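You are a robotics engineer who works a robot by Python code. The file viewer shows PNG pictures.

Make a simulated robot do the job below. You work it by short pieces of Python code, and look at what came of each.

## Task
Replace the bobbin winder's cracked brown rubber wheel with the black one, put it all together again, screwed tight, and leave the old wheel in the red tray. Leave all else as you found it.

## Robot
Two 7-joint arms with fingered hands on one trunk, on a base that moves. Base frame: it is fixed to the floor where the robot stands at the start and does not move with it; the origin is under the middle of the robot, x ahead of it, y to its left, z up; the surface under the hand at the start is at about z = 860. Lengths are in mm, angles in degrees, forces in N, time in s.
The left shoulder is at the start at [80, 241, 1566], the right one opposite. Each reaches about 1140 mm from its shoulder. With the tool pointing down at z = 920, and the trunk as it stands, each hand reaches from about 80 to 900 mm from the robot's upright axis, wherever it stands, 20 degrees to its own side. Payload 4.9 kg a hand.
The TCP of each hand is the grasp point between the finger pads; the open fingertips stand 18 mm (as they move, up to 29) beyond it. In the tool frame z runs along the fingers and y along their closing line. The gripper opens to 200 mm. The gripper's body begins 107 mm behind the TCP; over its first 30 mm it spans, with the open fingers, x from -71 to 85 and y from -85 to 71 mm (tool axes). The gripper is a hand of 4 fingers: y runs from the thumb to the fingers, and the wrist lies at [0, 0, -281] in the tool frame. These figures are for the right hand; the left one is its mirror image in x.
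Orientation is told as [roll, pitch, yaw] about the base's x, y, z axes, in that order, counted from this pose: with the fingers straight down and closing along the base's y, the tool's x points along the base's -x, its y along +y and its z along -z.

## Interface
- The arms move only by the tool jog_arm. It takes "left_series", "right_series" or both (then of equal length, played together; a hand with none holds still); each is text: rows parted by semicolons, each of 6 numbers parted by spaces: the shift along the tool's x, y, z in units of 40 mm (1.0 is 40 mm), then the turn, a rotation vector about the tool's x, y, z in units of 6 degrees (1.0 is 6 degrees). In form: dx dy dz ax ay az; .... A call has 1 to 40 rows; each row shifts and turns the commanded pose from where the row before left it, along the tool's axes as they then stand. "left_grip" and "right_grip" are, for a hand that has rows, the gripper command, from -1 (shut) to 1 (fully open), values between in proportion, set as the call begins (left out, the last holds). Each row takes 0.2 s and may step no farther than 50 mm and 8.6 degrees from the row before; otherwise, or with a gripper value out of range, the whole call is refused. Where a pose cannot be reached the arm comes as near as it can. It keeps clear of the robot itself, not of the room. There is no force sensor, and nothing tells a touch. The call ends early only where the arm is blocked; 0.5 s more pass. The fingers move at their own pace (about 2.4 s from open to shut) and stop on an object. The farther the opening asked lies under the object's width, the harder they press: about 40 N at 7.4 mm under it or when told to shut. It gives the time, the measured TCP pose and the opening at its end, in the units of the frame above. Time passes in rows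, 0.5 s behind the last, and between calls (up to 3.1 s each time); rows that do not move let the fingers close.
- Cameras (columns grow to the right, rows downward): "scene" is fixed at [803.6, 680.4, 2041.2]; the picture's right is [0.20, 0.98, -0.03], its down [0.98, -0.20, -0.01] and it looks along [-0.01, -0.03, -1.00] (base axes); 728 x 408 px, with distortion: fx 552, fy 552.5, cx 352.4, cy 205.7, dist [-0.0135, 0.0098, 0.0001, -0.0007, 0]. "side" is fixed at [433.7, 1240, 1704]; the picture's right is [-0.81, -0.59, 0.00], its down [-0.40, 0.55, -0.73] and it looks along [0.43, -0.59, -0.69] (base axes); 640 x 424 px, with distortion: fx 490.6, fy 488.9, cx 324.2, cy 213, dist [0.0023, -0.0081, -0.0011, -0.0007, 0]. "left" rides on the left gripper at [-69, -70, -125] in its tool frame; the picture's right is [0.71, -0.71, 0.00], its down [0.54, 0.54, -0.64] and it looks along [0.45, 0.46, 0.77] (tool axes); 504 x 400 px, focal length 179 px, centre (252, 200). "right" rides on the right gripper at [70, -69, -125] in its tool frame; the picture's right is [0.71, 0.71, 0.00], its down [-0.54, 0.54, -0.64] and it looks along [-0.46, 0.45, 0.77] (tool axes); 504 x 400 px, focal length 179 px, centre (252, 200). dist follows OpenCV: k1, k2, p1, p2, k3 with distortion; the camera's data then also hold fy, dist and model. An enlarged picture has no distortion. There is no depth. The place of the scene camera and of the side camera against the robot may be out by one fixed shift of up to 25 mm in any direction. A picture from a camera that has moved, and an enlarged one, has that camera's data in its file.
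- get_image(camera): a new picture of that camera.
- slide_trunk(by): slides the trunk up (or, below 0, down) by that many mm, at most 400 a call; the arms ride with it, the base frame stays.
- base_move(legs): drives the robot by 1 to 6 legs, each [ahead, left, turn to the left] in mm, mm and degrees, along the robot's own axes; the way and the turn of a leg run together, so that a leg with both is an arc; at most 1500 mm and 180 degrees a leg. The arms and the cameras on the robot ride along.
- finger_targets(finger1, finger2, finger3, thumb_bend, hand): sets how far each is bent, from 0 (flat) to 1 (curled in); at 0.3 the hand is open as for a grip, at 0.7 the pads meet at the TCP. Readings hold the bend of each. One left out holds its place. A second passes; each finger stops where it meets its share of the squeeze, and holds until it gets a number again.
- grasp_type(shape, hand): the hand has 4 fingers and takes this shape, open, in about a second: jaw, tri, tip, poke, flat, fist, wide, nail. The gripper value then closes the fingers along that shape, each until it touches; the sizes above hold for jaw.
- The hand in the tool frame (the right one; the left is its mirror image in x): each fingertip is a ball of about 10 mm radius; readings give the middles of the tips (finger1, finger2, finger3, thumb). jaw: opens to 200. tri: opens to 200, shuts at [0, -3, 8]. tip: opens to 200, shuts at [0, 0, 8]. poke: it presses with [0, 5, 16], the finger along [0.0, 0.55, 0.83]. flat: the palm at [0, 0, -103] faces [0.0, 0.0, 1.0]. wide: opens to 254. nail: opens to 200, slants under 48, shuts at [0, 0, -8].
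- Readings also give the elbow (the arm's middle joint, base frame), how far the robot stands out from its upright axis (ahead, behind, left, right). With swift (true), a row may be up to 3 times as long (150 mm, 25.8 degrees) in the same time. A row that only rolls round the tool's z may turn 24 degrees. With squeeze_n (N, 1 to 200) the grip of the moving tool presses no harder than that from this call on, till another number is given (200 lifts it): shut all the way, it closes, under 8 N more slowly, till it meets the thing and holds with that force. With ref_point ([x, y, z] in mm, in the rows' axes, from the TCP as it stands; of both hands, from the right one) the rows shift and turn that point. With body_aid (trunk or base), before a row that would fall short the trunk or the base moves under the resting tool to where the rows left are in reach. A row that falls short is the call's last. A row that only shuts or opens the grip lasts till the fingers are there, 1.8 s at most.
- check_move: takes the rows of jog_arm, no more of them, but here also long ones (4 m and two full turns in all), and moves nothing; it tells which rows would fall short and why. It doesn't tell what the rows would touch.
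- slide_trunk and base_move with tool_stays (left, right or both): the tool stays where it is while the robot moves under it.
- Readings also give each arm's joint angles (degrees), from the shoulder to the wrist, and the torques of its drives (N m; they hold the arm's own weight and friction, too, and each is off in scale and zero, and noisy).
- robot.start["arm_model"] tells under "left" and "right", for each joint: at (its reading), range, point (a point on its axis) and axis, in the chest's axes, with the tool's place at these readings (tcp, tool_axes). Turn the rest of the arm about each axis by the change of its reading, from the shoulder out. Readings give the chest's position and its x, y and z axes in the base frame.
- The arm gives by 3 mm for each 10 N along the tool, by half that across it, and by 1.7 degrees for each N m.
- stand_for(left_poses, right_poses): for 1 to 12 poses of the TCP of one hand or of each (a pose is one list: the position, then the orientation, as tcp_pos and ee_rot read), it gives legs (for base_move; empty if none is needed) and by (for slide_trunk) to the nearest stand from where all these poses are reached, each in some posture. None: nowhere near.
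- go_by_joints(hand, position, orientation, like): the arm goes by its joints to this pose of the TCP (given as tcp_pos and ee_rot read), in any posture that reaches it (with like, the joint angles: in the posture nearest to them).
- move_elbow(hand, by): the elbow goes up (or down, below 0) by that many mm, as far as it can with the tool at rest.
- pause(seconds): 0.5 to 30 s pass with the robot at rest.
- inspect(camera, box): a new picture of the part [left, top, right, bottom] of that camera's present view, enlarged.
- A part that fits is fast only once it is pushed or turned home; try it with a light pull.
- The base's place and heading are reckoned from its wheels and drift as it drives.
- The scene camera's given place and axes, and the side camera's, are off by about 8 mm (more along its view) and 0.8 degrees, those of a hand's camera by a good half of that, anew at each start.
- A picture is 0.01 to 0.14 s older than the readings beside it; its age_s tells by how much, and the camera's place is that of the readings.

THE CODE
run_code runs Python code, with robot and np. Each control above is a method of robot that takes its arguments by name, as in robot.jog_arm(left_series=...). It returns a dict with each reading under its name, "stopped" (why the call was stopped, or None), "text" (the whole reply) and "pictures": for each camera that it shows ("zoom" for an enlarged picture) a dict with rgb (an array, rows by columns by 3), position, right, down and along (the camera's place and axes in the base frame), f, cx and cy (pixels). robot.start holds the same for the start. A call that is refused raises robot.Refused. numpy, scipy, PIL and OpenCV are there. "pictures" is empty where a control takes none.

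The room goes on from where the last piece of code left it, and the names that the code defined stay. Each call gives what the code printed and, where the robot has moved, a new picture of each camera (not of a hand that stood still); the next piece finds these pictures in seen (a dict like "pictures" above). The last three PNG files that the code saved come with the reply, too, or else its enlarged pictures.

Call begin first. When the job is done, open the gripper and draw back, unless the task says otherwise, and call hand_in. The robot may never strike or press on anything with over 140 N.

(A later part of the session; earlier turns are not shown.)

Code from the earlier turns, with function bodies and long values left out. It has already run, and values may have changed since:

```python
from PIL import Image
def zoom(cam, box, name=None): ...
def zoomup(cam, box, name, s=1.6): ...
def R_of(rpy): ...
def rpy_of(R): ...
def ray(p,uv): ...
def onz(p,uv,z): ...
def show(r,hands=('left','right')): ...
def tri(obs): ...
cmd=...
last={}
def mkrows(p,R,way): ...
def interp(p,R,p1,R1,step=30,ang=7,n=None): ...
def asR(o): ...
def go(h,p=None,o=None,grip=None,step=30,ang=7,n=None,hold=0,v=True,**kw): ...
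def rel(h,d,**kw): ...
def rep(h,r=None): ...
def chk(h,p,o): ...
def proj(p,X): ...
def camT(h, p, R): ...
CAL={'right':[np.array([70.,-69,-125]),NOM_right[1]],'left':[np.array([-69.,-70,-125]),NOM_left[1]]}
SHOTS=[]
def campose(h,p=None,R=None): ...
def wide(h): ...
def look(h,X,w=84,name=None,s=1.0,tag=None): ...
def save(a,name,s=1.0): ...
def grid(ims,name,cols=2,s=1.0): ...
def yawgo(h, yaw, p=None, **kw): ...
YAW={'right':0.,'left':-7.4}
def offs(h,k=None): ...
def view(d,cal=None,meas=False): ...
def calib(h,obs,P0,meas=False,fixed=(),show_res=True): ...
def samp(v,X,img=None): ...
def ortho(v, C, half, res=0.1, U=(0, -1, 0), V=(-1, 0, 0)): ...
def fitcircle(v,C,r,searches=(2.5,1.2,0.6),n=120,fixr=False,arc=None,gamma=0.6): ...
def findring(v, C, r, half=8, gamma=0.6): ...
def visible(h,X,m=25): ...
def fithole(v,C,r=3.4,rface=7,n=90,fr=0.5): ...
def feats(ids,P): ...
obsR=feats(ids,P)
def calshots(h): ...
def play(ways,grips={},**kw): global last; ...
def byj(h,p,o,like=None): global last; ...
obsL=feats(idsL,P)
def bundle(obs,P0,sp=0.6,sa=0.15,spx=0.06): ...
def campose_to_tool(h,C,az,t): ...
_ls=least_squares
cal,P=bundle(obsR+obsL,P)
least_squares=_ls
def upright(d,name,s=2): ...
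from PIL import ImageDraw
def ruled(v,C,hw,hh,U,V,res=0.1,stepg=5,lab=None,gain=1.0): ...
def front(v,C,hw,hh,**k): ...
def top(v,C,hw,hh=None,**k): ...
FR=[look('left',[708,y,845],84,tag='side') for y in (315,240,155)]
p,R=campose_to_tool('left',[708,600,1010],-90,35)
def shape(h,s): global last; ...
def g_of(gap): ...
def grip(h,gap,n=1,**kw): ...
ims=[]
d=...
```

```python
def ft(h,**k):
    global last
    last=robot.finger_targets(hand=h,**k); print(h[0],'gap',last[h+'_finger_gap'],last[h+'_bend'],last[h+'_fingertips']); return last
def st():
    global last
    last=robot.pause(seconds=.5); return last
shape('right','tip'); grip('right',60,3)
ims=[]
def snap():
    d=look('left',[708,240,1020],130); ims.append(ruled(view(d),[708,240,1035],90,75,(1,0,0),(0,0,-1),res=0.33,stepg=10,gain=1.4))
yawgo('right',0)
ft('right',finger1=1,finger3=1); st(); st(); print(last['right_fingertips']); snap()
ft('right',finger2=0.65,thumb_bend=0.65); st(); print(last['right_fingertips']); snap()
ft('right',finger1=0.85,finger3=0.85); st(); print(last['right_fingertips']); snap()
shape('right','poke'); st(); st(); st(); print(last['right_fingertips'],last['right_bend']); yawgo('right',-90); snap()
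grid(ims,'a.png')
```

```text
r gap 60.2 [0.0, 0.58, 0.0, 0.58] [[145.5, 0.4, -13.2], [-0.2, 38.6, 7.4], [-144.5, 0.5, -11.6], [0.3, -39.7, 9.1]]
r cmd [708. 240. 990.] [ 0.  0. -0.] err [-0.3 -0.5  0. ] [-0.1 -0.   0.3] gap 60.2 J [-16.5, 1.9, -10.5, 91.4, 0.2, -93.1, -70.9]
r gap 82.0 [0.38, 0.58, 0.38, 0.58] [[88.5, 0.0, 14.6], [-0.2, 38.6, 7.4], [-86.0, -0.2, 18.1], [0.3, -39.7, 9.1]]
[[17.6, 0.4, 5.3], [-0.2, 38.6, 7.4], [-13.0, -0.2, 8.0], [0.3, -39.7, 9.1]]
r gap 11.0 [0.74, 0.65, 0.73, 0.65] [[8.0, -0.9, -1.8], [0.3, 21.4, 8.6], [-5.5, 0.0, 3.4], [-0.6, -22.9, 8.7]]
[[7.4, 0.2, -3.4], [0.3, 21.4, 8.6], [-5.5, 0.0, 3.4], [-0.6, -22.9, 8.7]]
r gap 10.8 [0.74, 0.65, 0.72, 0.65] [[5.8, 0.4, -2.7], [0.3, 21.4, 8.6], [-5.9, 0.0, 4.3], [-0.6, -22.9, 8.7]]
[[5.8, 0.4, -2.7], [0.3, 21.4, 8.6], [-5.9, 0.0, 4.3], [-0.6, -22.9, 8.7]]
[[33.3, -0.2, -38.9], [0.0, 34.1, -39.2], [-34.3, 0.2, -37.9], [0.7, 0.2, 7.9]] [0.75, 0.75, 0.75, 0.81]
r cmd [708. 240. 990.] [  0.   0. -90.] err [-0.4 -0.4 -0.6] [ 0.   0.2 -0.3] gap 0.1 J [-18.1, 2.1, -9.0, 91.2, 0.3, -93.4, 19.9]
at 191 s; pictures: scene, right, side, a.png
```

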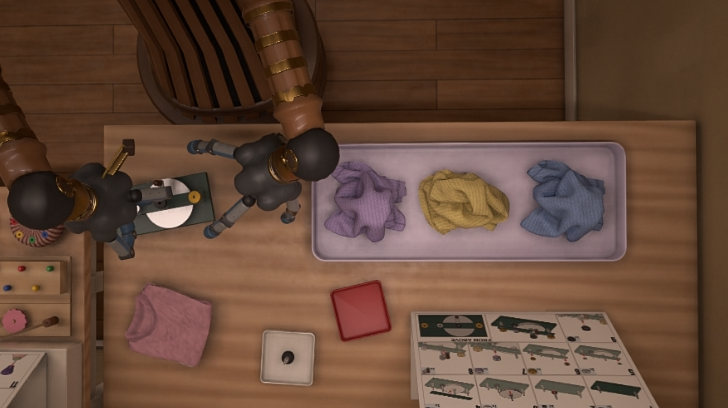

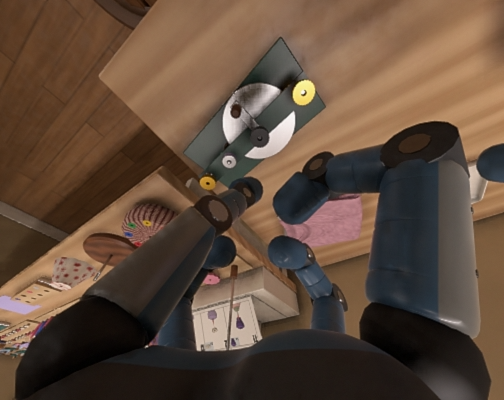

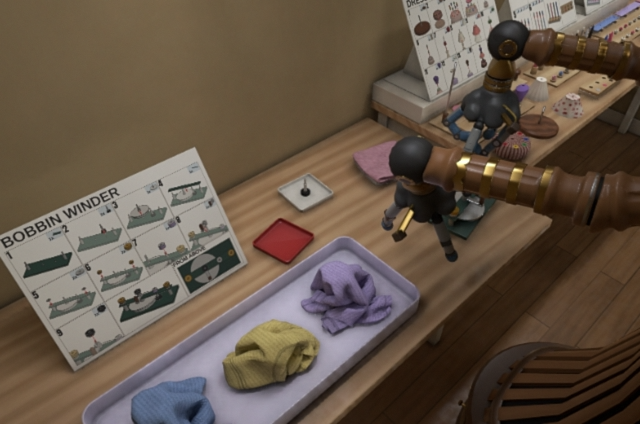

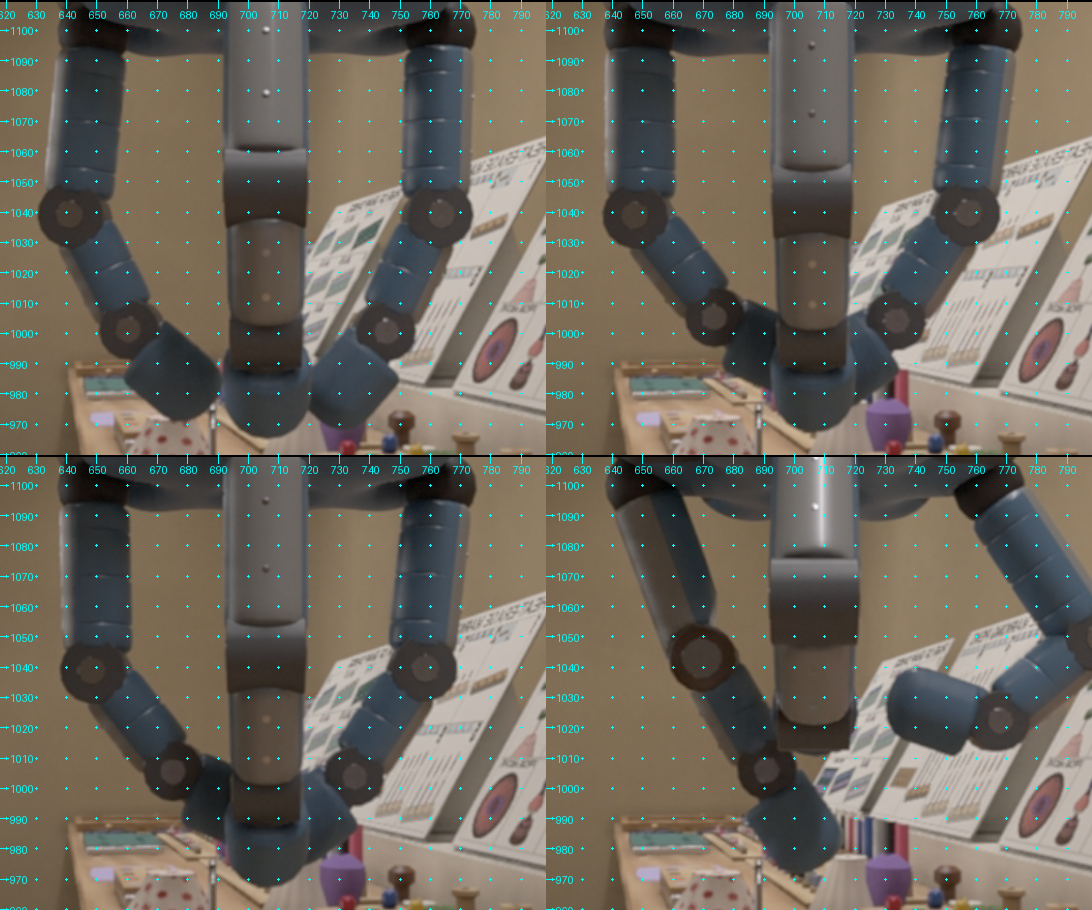

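```python
p,R=campose_to_tool('left',[660,610,990],-82,35); go('left',p,R)
shape('right','tip'); grip('right',38,3); 
yawgo('right',-50,[708.4,254.7,990]); st()
go('right',[708.4,254.7,925],step=15); st(); st()
def meas(h,n,X=None,w=84,name=None,r=3.4,router=13):
    X=P[n] if X is None else np.array(X,float)
    d=look(h,X,w,tag='m'); v=view(d); C=findring(v,X,router,half=4); f=fithole(v,C,r)
    if f: print(n,'seen-known',(f['C']-X)[:2].round(2),'r %.2f mad %.2f'%(f['r'],f['mad']))
    if name: save(top(v,X,25,res=0.08,gain=1.4),name)
    return f
meas('right','black',name='a.png'); rep('right'); print(last['right_fingertips'])
d=look('left',[708,255,880],84); save(ruled(view(d),[708,255,880],60,45,(1,0,0),(0,0,-1),res=0.14,stepg=10,gain=1.4),'b.png')
```

```text
l cmd [683.3 464.  946.1] [ 26.3  23.9 148.7] err [ 0.   0.8 -1.6] [-0.1  0.2 -0.2] gap 199.8 J [1.9, -12.8, 11.9, 92.2, 38.1, -81.0, -139.9]
r gap 37.7 [0.0, 0.63, 0.0, 0.63] [[147.1, 0.2, -13.2], [0.4, 29.5, 8.1], [-145.3, 0.2, -12.7], [0.3, -29.6, 9.4]]
r cmd [708.4 254.7 990. ] [  0.   0. -50.] err [-0.6  0.1 -0.2] [0.2 0.1 0.3] gap 37.7 J [-17.9, 2.7, -10.8, 90.5, 0.6, -93.0, -18.9]
r cmd [708.4 254.7 925. ] [  0.   0. -50.] err [ 1.7  1.  -0.6] [ 0.1  0.1 -0. ] gap 37.7 J [-18.0, 3.9, -11.0, 80.0, 0.8, -83.8, -18.5]
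black seen-known [-1.36 -0.58] r 3.33 mad 0.04
r cmd [708.4 254.7 925. ] [  0.   0. -50.] err [ 1.4  1.3 -0.3] [ 0.1  0.1 -0. ] gap 37.7 J [-18.0, 3.9, -11.0, 80.1, 0.8, -83.8, -18.4]
[[146.0, 0.0, -12.8], [0.4, 29.5, 8.1], [-145.3, 0.2, -12.7], [0.3, -29.6, 9.4]]
at 201 s; pictures: scene, right, left, side, a.png, b.png
```

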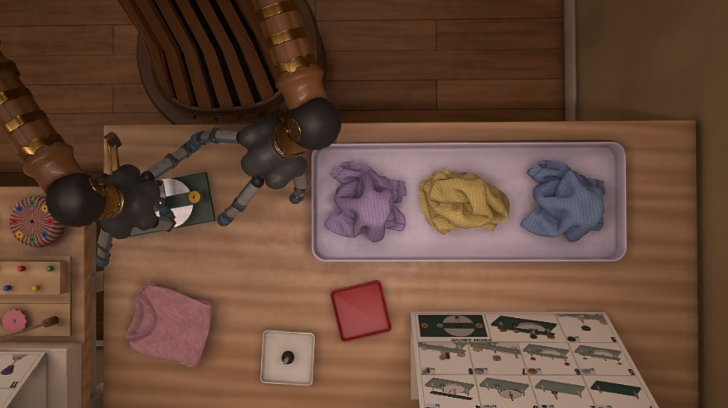

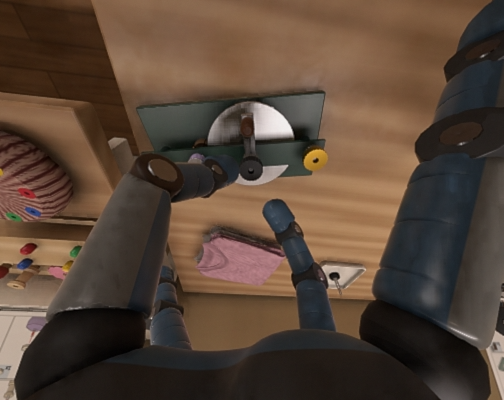

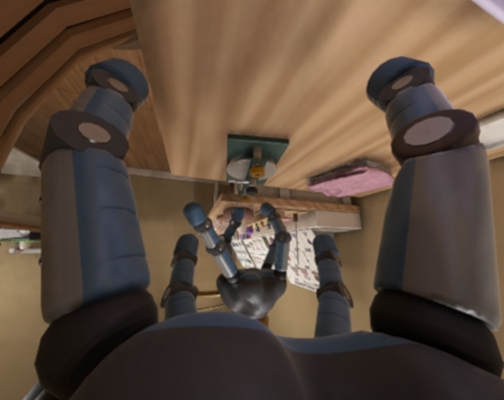

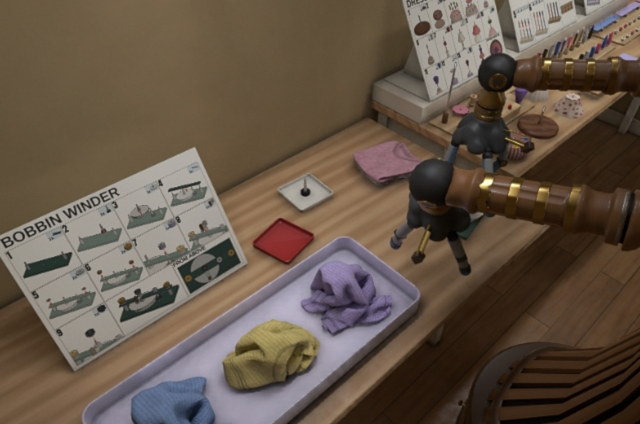

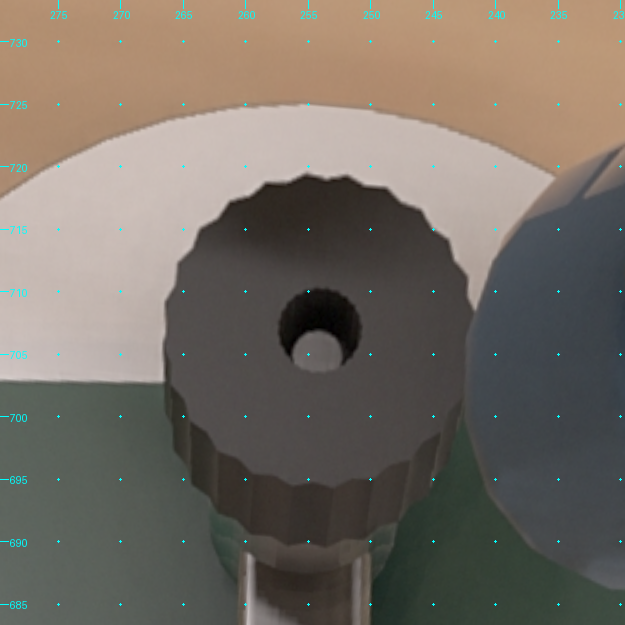

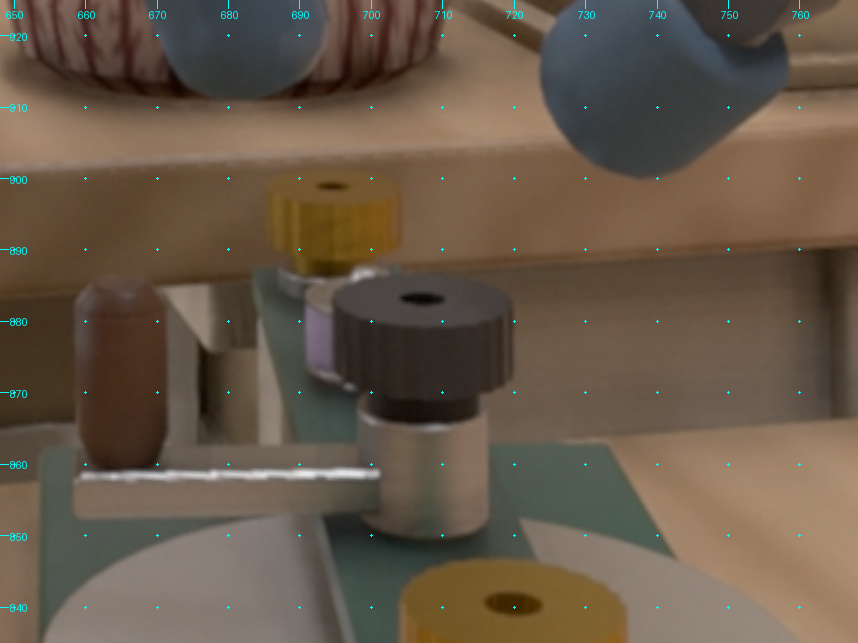

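```python
def mpos(h): return np.array(last[h+'_tcp_pos'],float)
go('right',[707.2,254.0,900],step=8); st(); f=meas('right','black')
go('right',[707.2,254.0,885.3],step=5); st(); f=meas('right','black',name='a.png')
print('tool axis minus nut', (cmd['right'][0]-f['C'])[:2], 'by readings',mpos('right')-P['black'])
d=look('left',[708,255,880],84); save(ruled(view(d),[708,255,880],60,45,(1,0,0),(0,0,-1),res=0.14,stepg=10,gain=1.4),'b.png')
```

```text
r cmd [707.2 254.  900. ] [  0.   0. -50.] err [ 0.9  1.7 -0.2] [ 0.1  0.1 -0. ] gap 37.7 J [-18.1, 4.5, -11.2, 75.9, 0.9, -80.2, -18.3]
black seen-known [-0.94 -0.5 ] r 3.33 mad 0.03
r cmd [707.2 254.  885.3] [  0.   0. -50.] err [0.4 0.9 0.5] [ 0.1  0.1 -0. ] gap 37.7 J [-18.2, 5.1, -11.2, 72.9, 1.1, -77.9, -18.2]
black seen-known [-1.05 -0.64] r 3.35 mad 0.02
tool axis minus nut [-0.11 -0.02] by readings [-0.66  0.23  4.04]
at 204 s; pictures: scene, right, side, a.png, b.png
```

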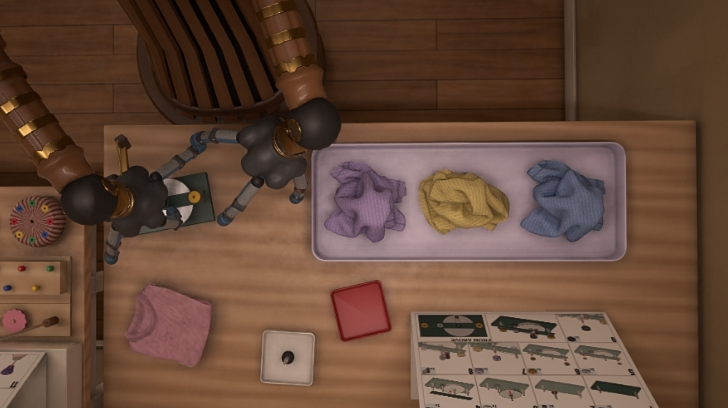

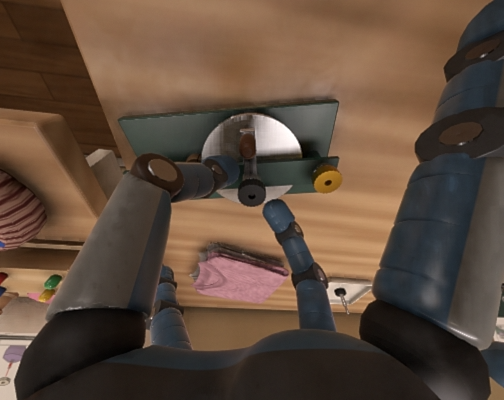

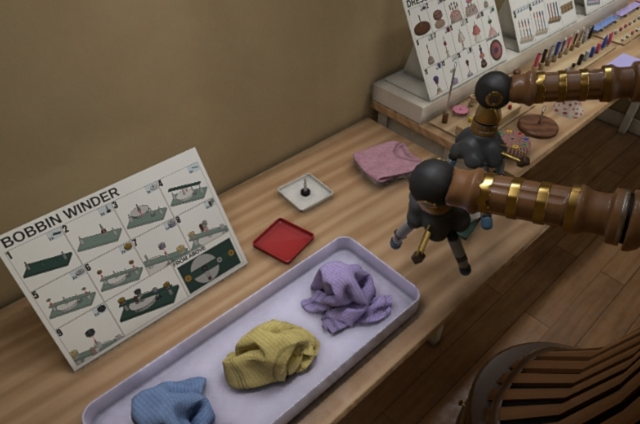

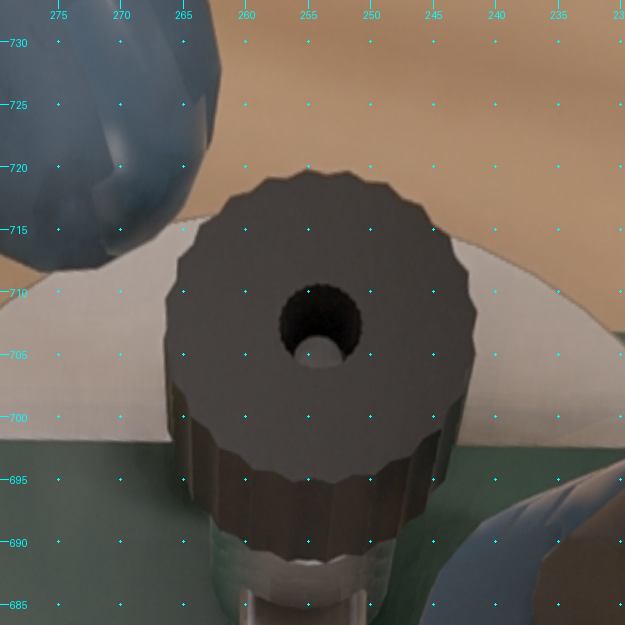

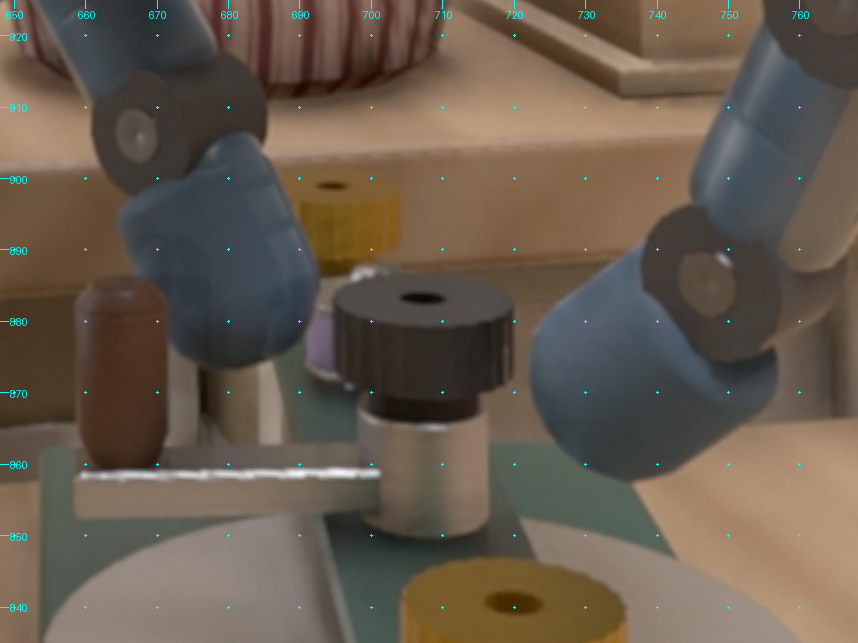

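```python
def tq(h): return last[h+'_joint torques']
def obsL_(X=(708,255,870),name='b.png',hw=60,hh=45):
    d=look('left',X,84); a=ruled(view(d),list(X),hw,hh,(1,0,0),(0,0,-1),res=0.14,stepg=10,gain=1.4)
    if name: save(a,name)
    return a
print(tq('right'))
grip('right',0,2,squeeze_n=25); st(); rep('right'); print(last['right_fingertips'],tq('right')); meas('right','black')
for y in (-45,-40,-30):
    yawgo('right',y,ang=2.5); print(tq('right'))
meas('right','black'); d=look('right',[700,255,860],170); save(top(view(d),[700,255,858],70,res=0.18,stepg=10,gain=1.3),'a.png'); obsL_()
```

```text
[-0.87, 14.13, 0.05, 14.96, 0.16, 0.0, 0.25]
r gap 21.2 [0.22, 0.67, 0.23, 0.66] [[121.4, 0.1, 3.9], [2.0, 19.5, 7.3], [-121.1, -0.3, 3.5], [-0.3, -16.3, 6.9]]
r cmd [707.2 254.  885.3] [  0.   0. -50.] err [0.3 1.2 0.1] [ 0.1  0.1 -0. ] gap 21.2 J [-18.3, 5.1, -11.3, 72.9, 1.1, -77.8, -18.1]
[[117.5, 0.2, 6.4], [2.0, 19.5, 7.3], [-115.2, 0.0, 5.4], [-0.3, -16.3, 6.9]] [-1.02, 16.23, 0.11, 16.26, 0.3, 0.21, 0.22]
black seen-known [-0.17 -0.18] r 3.38 mad 0.04
r cmd [707.2 254.  885.3] [  0.   0. -45.] err [0.1 0.8 0.4] [-0.1  0.3 -0.2] gap 21.2 J [-18.0, 5.2, -11.5, 72.9, 1.1, -78.0, -22.9]
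[-0.59, 16.16, -0.11, 16.79, 0.15, -0.13, 0.3]
r cmd [707.2 254.  885.3] [  0.   0. -40.] err [-0.2  0.8 -0.5] [-0.3 -0.  -0. ] gap 21.2 J [-17.8, 5.0, -11.9, 73.1, 0.8, -77.8, -28.0]
[-0.36, 15.7, 0.53, 17.28, 0.02, -0.01, 0.22]
r cmd [707.2 254.  885.3] [  0.   0. -30.] err [-0.3  0.9 -0.6] [-0.3  0.1  0.2] gap 21.2 J [-17.4, 5.1, -12.5, 73.0, 0.9, -78.0, -38.1]
[-0.36, 15.41, 0.35, 17.4, 0.04, -0.1, 0.24]
black seen-known [-0.32 -0.12] r 3.34 mad 0.04
at 209 s; pictures: scene, right, side, a.png, b.png
```

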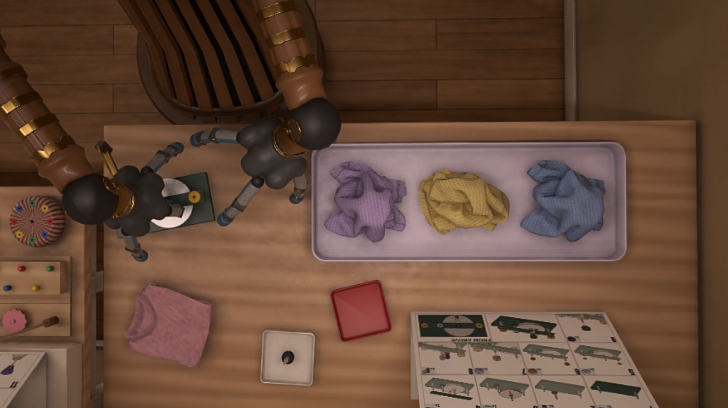

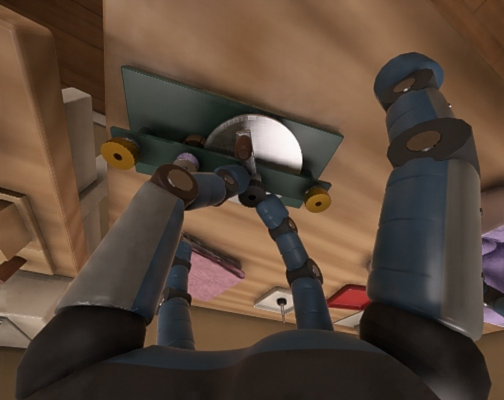

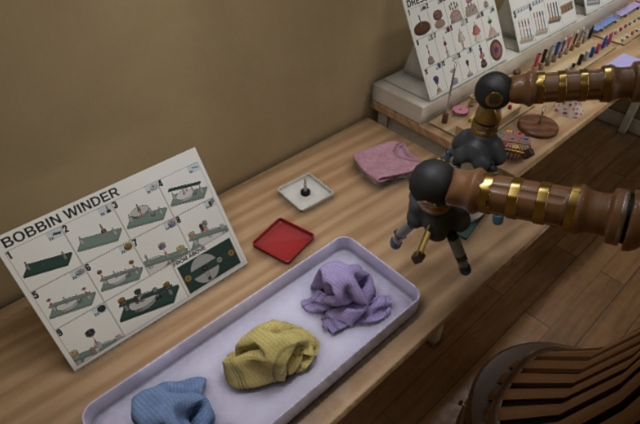

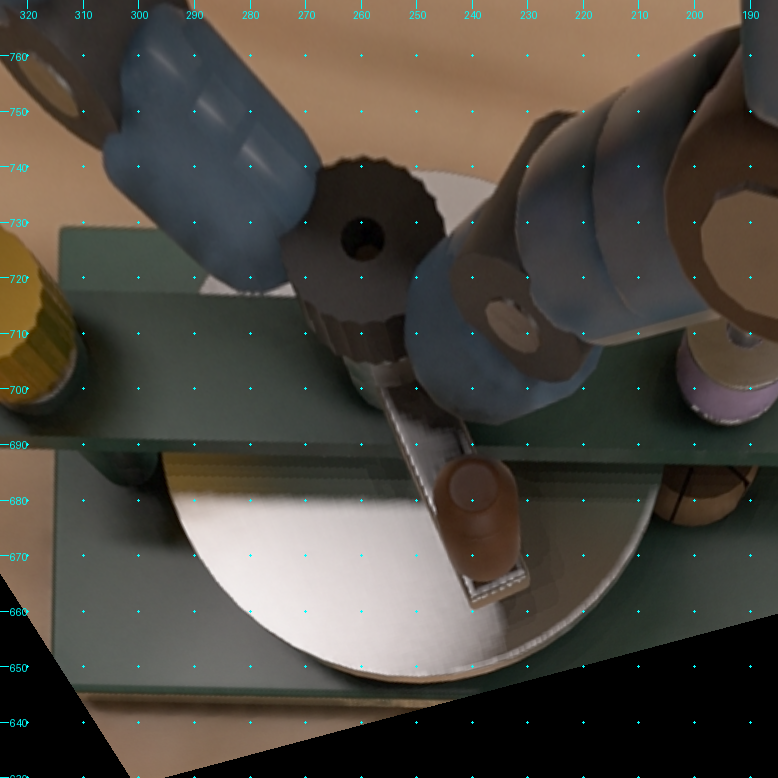

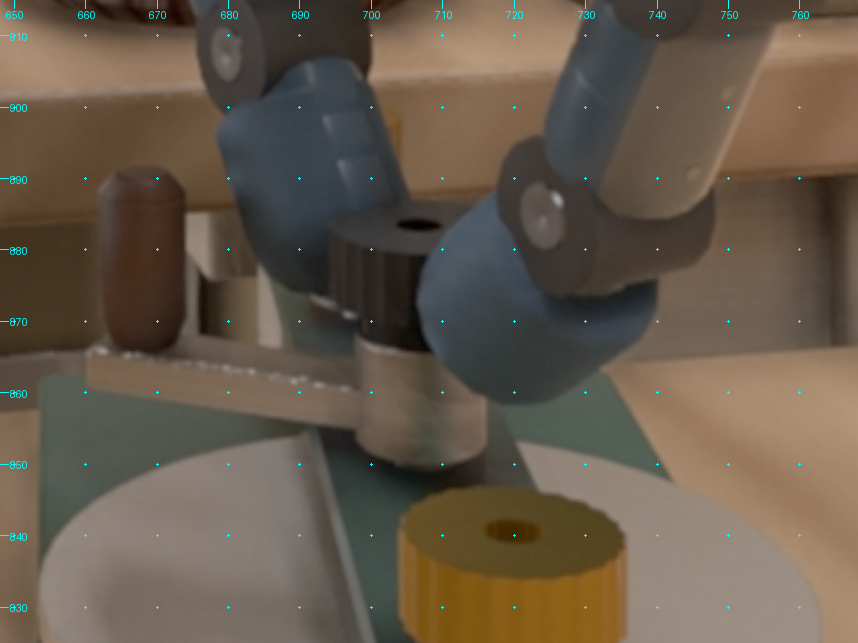

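```python
st(); print(last['right_fingertips'],last['right_bend'])
rel('left',[-20,30,30],v=False)
shape('left','fist'); st(); st(); st(); print(last['left_fingertips'],last['left_bend'])
print(chk('left',[540,500,960],[0,0,-140]))
go('left',[540,500,960],[0,0,-140]); YAW['left']=-140
ft('left',finger2=0); st(); st(); st(); st(); print(last['left_fingertips'],last['left_bend'])
zoomup('side',[380,130,560,290],'a.png')
```

```text
[[117.5, 0.2, 6.4], [-0.3, 19.0, 7.3], [-115.2, 0.0, 5.4], [-0.3, -16.3, 6.9]] [0.25, 0.67, 0.26, 0.66]
[[1.1, -0.4, -13.4], [13.0, -2.2, -13.9], [-3.3, -13.9, -11.6], [0.1, 4.8, -31.0]] [0.79, 0.79, 0.79, 1.0]
every row is in reach
left fingertips at the last pose, as now bent (base frame): [[540.0, 502.0, 973.0], [549.0, 510.0, 974.0], [529.0, 509.0, 970.0], [543.0, 497.0, 990.0]]
l cmd [540. 500. 960.] [  -0.    0. -140.] err [-0.1 -0.  -1. ] [0.2 0.1 0.1] gap 0.2 J [10.7, -30.1, -9.9, 113.3, -5.2, -83.5, -43.9]
l gap 11.0 [1.0, 0.58, 1.0, 1.0] [[15.1, 2.3, -99.7], [1.0, 39.3, 6.9], [-15.4, -1.9, -58.2], [-0.1, -3.8, -79.6]]
[[14.4, 2.3, -101.4], [0.4, 139.6, -10.2], [-15.4, -1.9, -58.2], [0.4, -3.9, -79.1]] [1.0, 0.04, 1.0, 1.0]
at 220 s; pictures: scene, left, side, a.png
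```

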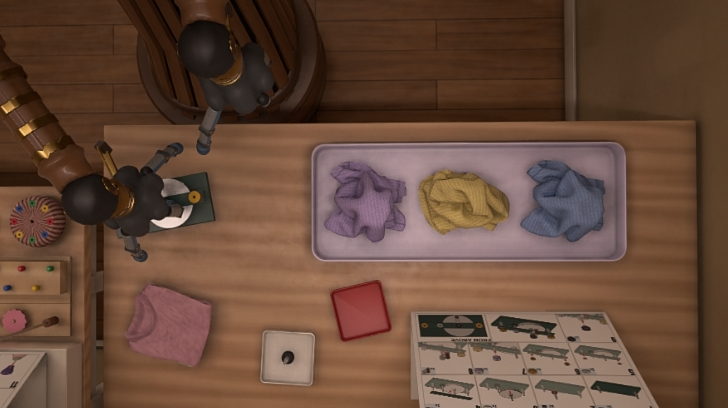

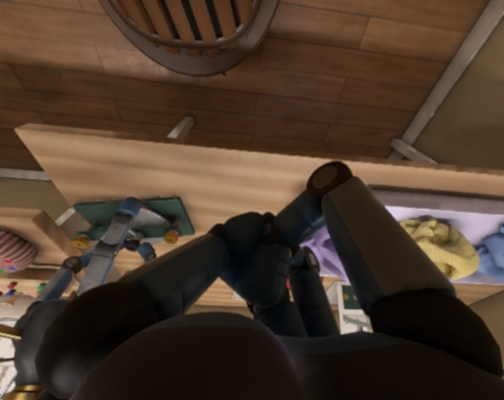

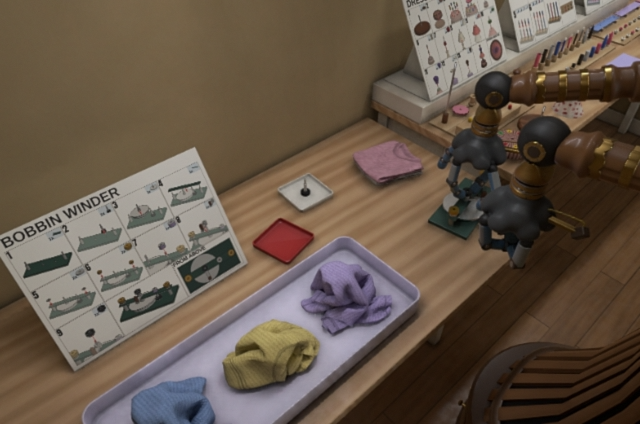

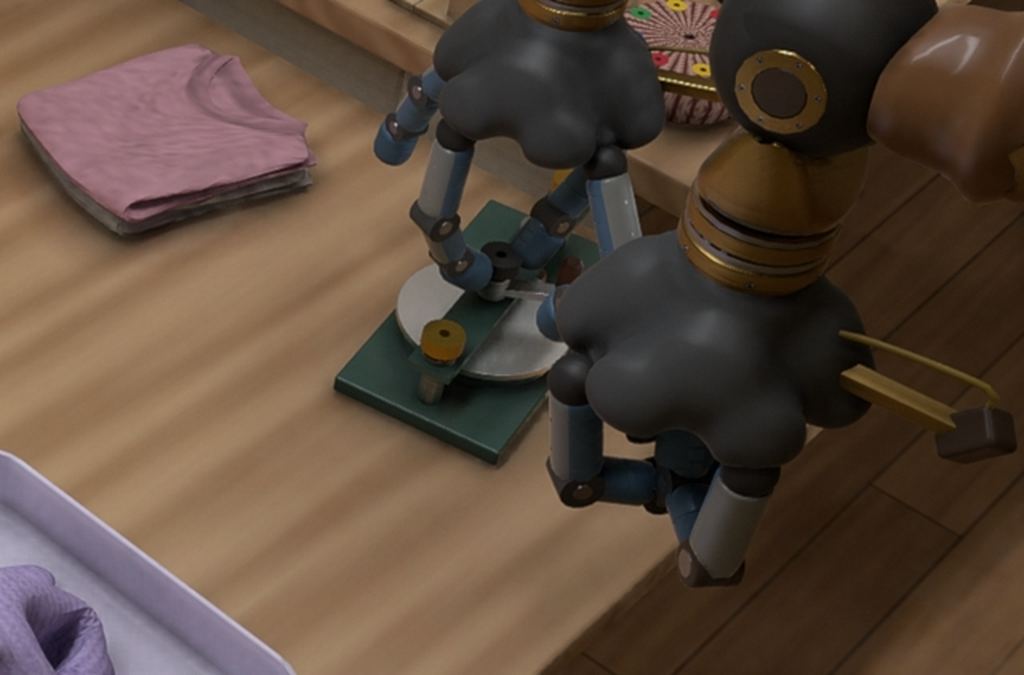

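```python
def tri_circle(shots,C,r,**k):
    ob=[];rs=[]
    for s in shots:
        v=view(s); f=fitcircle(v,C,r,**k)
        if f: ob.append((v,f['uv'])); rs.append(round(f['r'],2))
    X,e=tri(ob); return X,e,rs
C=np.array([708.4,254.7,832.])
for it in range(2):
    C,e,rs=tri_circle(SHOTS[1:9],C,55,searches=(3,1.5,0.8)); print(C,e,rs)
yawgo('right',-15,ang=4)
st(); print(last['left_fingertips'])
TIP=np.array([0,146,-13.]); RL=R_of([0,0,-140]); u130=np.array([np.cos(np.radians(130)),np.sin(np.radians(130)),0])
def probe_at(r,z): return np.array([708.4,254.7,z])+r*u130-RL@TIP
print(probe_at(130,860),chk('left',probe_at(45,842),RL))
go('left',probe_at(140,900)); go('left',probe_at(100,862),step=15); st()
zoomup('side',[410,150,540,270],'a.png')
d=look('right',[680,290,850],200); save(d['rgb'],'b.png',1.6)
```

```text
[707.85 255.14 830.52] [1.58, 0.23, 0.45, 1.08, 1.32, 0.75, 0.35, 1.08] [np.float64(53.3), np.float64(53.47), np.float64(53.47), np.float64(53.4), np.float64(53.53), np.float64(53.52), np.float64(53.56), np.float64(53.59)]
[707.85 255.14 830.53] [1.57, 0.23, 0.45, 1.09, 1.32, 0.75, 0.34, 1.08] [np.float64(53.6), np.float64(53.77), np.float64(53.77), np.float64(53.7), np.float64(53.83), np.float64(53.83), np.float64(53.86), np.float64(53.89)]
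r cmd [707.2 254.  885.3] [  0.   0. -15.] err [ 0.8  1.2 -0.6] [-0.  -0.1  0.2] gap 21.1 J [-16.6, 5.1, -13.2, 73.0, 1.1, -77.8, -53.2]
[[14.6, 1.0, -101.1], [0.4, 139.6, -10.2], [-15.3, -2.1, -58.9], [0.0, -3.8, -78.0]]
[530.99 466.13 847.  ] every row is in reach
left fingertips at the last pose, as now bent (base frame): [[598.0, 410.0, 929.0], [676.0, 294.0, 838.0], [573.0, 393.0, 887.0], [583.0, 405.0, 906.0]]
l cmd [524.6 473.8 887. ] [  -0.    0. -140.] err [ 1.1  2.3 -1.8] [ 0.2  0.2 -0.1] gap 13.4 J [10.1, -28.4, -12.5, 101.4, -6.3, -73.7, -39.9]
l cmd [550.3 443.1 849. ] [  -0.    0. -140.] err [ 0.5  0.8 -1.6] [ 0.2  0.2 -0.1] gap 13.7 J [10.4, -22.6, -16.8, 91.9, -7.0, -70.4, -35.0]
at 224 s; pictures: scene, right, left, side, a.png, b.png
```

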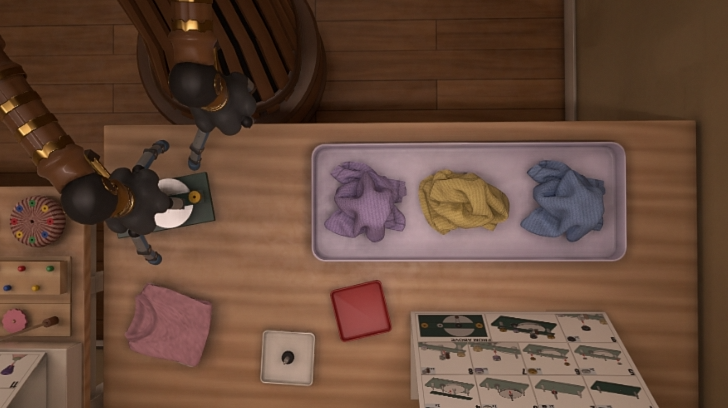

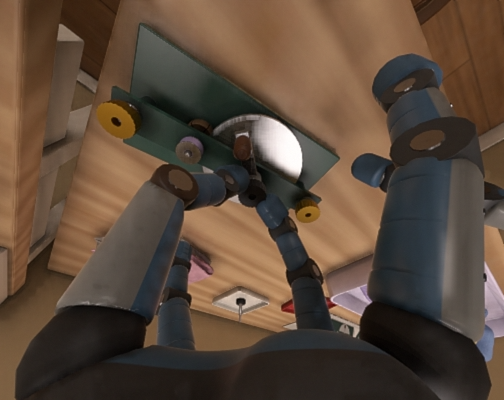

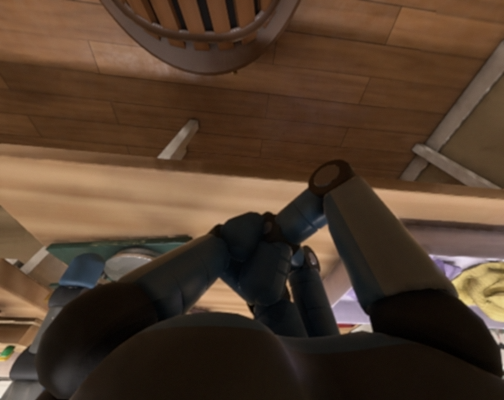

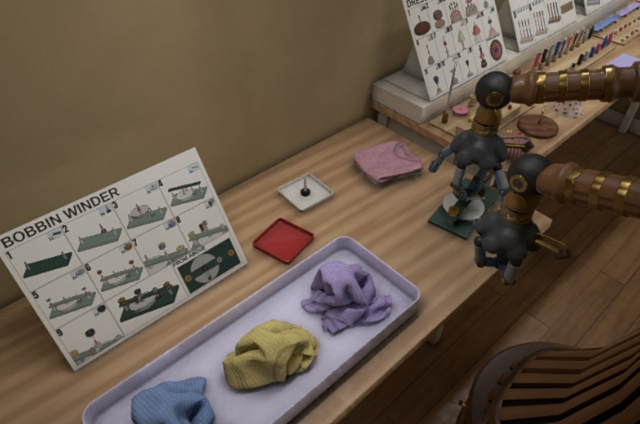

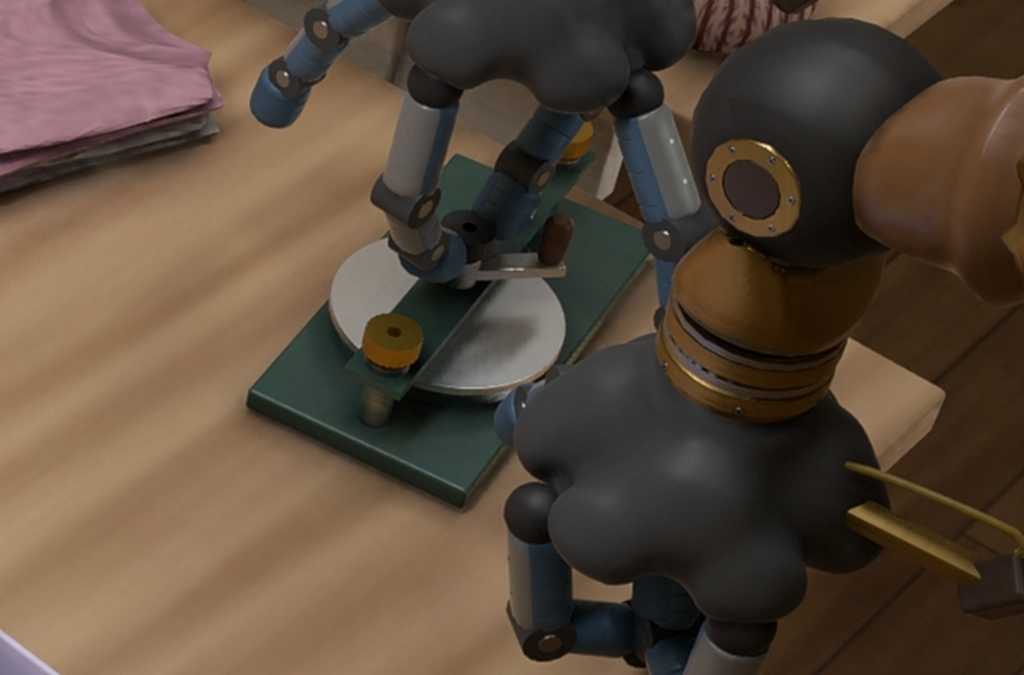

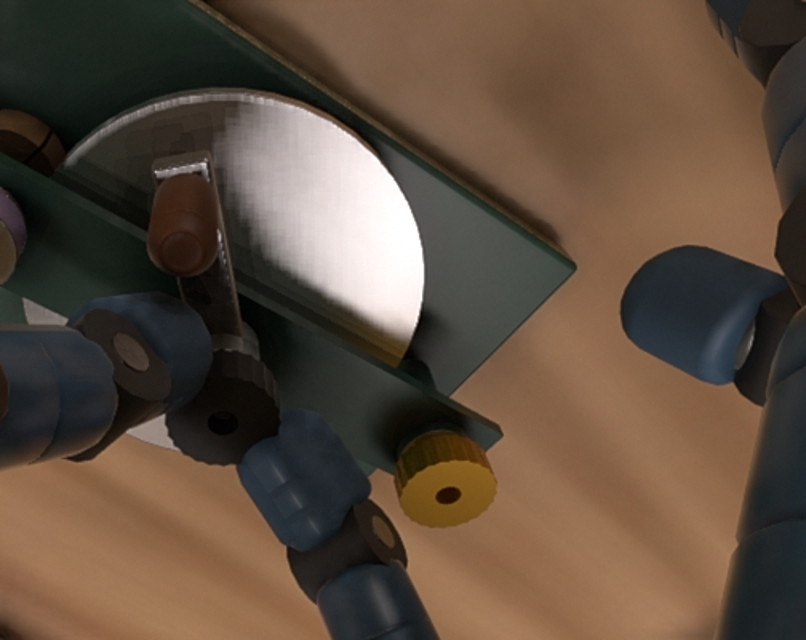

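```python
TIP=np.array([0.4,139.6,-10.2])
def probe_at(r,z): return np.array([705.0,253.0,z])+r*u130-RL@TIP
go('left',probe_at(44,856),step=12); print(tq('left'))
for z in (846,842,839,836,833):
    go('left',probe_at(44,z),step=3); print(z,tq('left'),last['left_fingertips'][1])
st()
zoomup('side',[410,150,540,270],'a.png')
d=look('right',[680,290,850],200); save(d['rgb'],'b.png',1.6)
```

```text
l cmd [586.7 393.4 845.8] [  -0.    0. -140.] err [-0.7 -0.3  1.4] [ 0.3  0.1 -0.1] gap 14.1 J [9.9, -16.3, -23.7, 86.8, -7.0, -72.0, -27.5]
[-0.73, 3.21, -0.61, 10.47, 0.03, -0.26, -0.02]
l cmd [586.7 393.4 835.8] [  -0.    0. -140.] err [-0.4  0.5 -2. ] [ 0.2  0.1 -0.1] gap 14.2 J [9.9, -15.6, -23.8, 84.6, -6.7, -70.4, -27.2]
846 [-1.05, 3.56, -1.43, 10.65, -0.01, -0.21, 0.01] [0.4, 139.6, -10.2]
l cmd [586.7 393.4 831.8] [  -0.    0. -140.] err [-0.9 -0.7 -1.4] [0.1 0.1 0. ] gap 14.4 J [9.8, -15.4, -23.9, 83.8, -6.7, -69.8, -26.9]
842 [-1.15, 2.6, -2.65, 10.83, -0.14, -0.24, -0.14] [0.4, 139.6, -10.2]
l cmd [586.7 393.4 828.8] [  -0.    0. -140.] err [0.2 0.1 1. ] [-0.2 -0.1  0. ] gap 14.4 J [9.9, -15.3, -23.7, 83.4, -6.4, -69.2, -27.3]
839 [-1.03, 2.98, -0.49, 10.22, -0.14, -0.24, 0.07] [0.4, 139.6, -10.2]
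l cmd [586.7 393.4 825.8] [  -0.    0. -140.] err [ 0.4  0.1 -0.1] [-0.3 -0.4 -0.1] gap 14.6 J [9.9, -15.3, -23.6, 83.0, -6.3, -68.5, -27.4]
836 [-0.57, 2.13, -1.37, 9.47, -0.14, -0.7, 0.04] [-0.3, 142.7, -11.1]
l cmd [586.7 393.4 822.8] [  -0.    0. -140.] err [ 0.  -1.   0.8] [-0.9 -0.8 -0.2] gap 14.7 J [9.9, -15.5, -23.2, 82.8, -6.0, -67.3, -27.9]
833 [-0.93, 3.49, -0.85, 9.86, -0.13, -0.32, -0.1] [1.7, 143.2, -12.5]
at 231 s; pictures: scene, left, side, a.png, b.png
```

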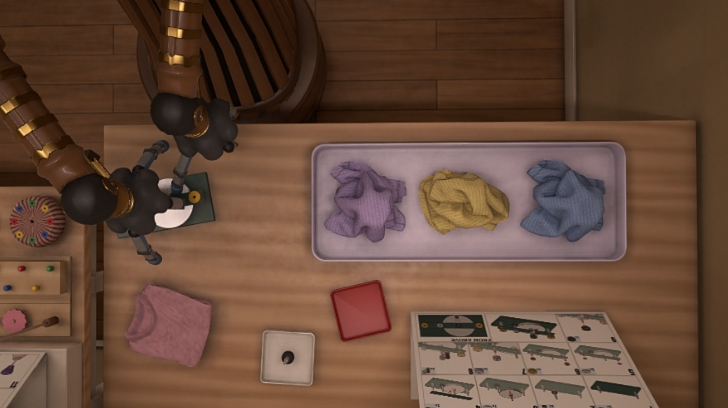

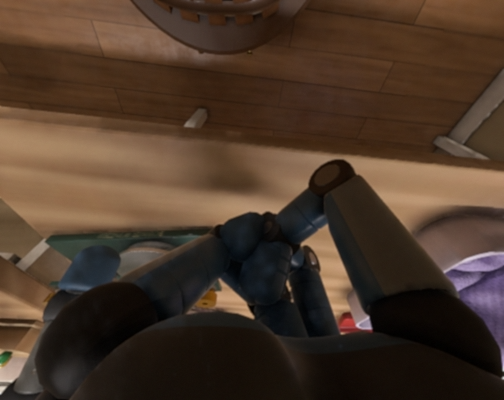

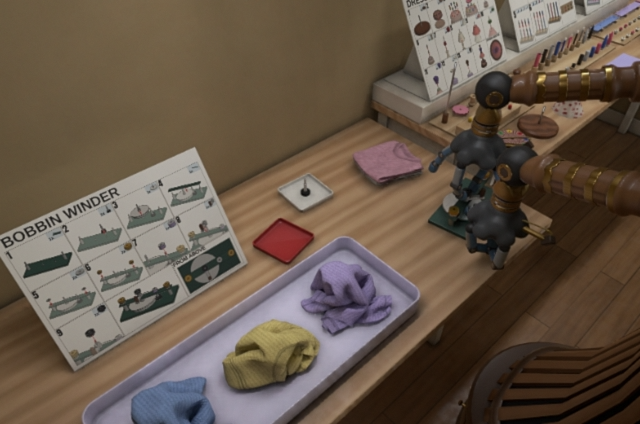

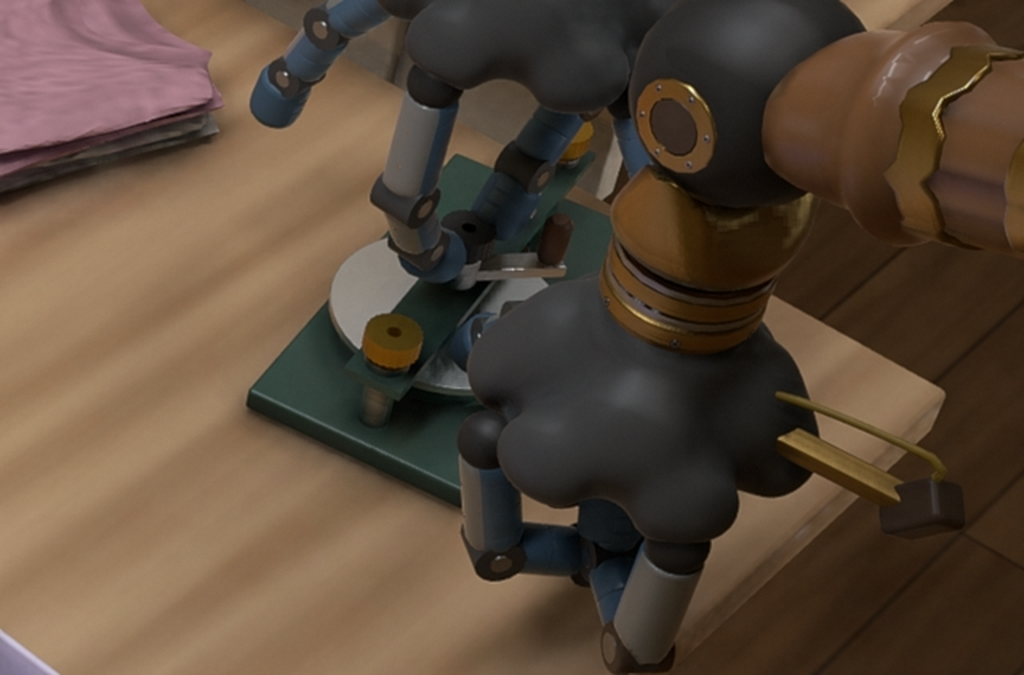

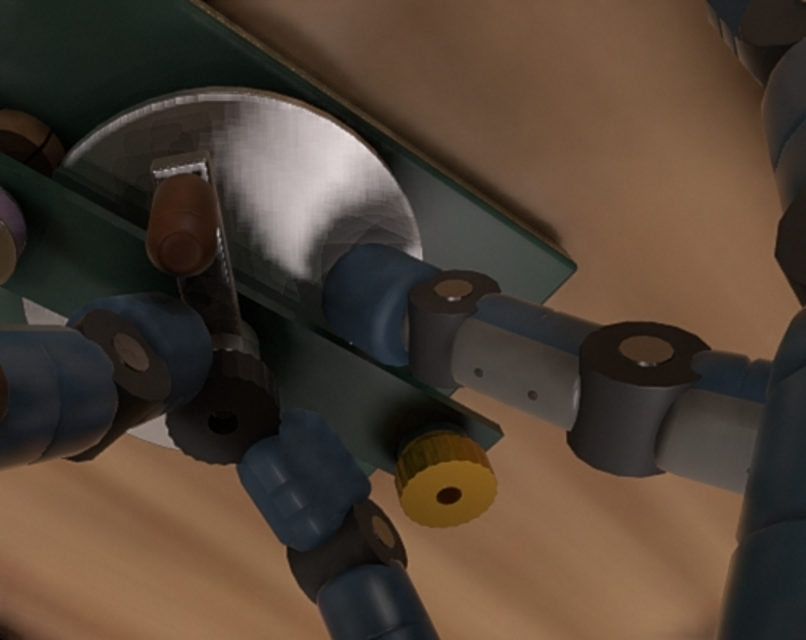

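```python
go('left',probe_at(47,829),step=2); print(tq('left'),last['left_fingertips'][1])
def crankview(name=None,h='right'):
    d=look(h,[690,245,858],150); a=top(view(d),[690,250,860],55,res=0.22,stepg=10,gain=1.3)
    if name: save(a,name)
    return a
ims=[crankview()]
for y in (-10,-3,5):
    yawgo('right',y,ang=2); print(tq('right')); rep('left'); st(); ims.append(crankview())
grid(ims,'a.png')
```

```text
l cmd [584.7 395.7 818.8] [  -0.    0. -140.] err [ 1.8 -0.5  3. ] [-1.6 -1.7 -0.5] gap 14.7 J [9.9, -16.0, -22.6, 82.9, -5.7, -66.0, -29.1]
[-0.96, 0.22, -0.95, 6.15, -0.53, -1.52, -0.21] [3.5, 140.1, -10.0]
r cmd [707.2 254.  885.3] [  0.   0. -10.] err [ 1.   0.6 -0.9] [-0.1 -0.1  0.1] gap 21.1 J [-16.4, 5.3, -13.5, 72.8, 1.1, -78.0, -57.8]
[-0.32, 15.78, 0.8, 16.47, -0.19, -0.34, 0.26]
l cmd [584.7 395.7 818.8] [  -0.    0. -140.] err [ 0.7 -1.6  3.1] [-1.5 -1.6 -0.9] gap 14.7 J [9.8, -16.1, -22.6, 83.0, -5.6, -65.9, -29.4]
r cmd [707.2 254.  885.3] [ 0.  0. -3.] err [-0.8  0.1  0.1] [ 0.1  0.2 -0.3] gap 21.1 J [-16.0, 5.2, -13.8, 73.0, 1.3, -78.0, -64.7]
[-0.77, 15.49, 0.38, 17.3, 0.08, -0.06, 0.21]
l cmd [584.7 395.7 818.8] [  -0.    0. -140.] err [6.2 0.1 3.8] [-1.7 -1.8  0.3] gap 14.3 J [10.0, -16.0, -22.5, 83.0, -5.6, -65.9, -28.6]
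r cmd [707.2 254.  885.3] [0. 0. 5.] err [ 0.3 -0.3 -0.1] [-0.1  0.2 -0.2] gap 21.4 J [-15.7, 5.3, -14.3, 72.8, 1.2, -78.1, -72.7]
[-1.16, 15.17, 0.08, 15.96, 0.04, -0.71, 0.28]
l cmd [584.7 395.7 818.8] [  -0.    0. -140.] err [ 1.1 -1.   2.6] [-1.3 -1.4 -0.5] gap 14.3 J [9.9, -15.9, -22.7, 82.7, -5.7, -66.3, -28.8]
at 238 s; pictures: scene, right, side, a.png
```

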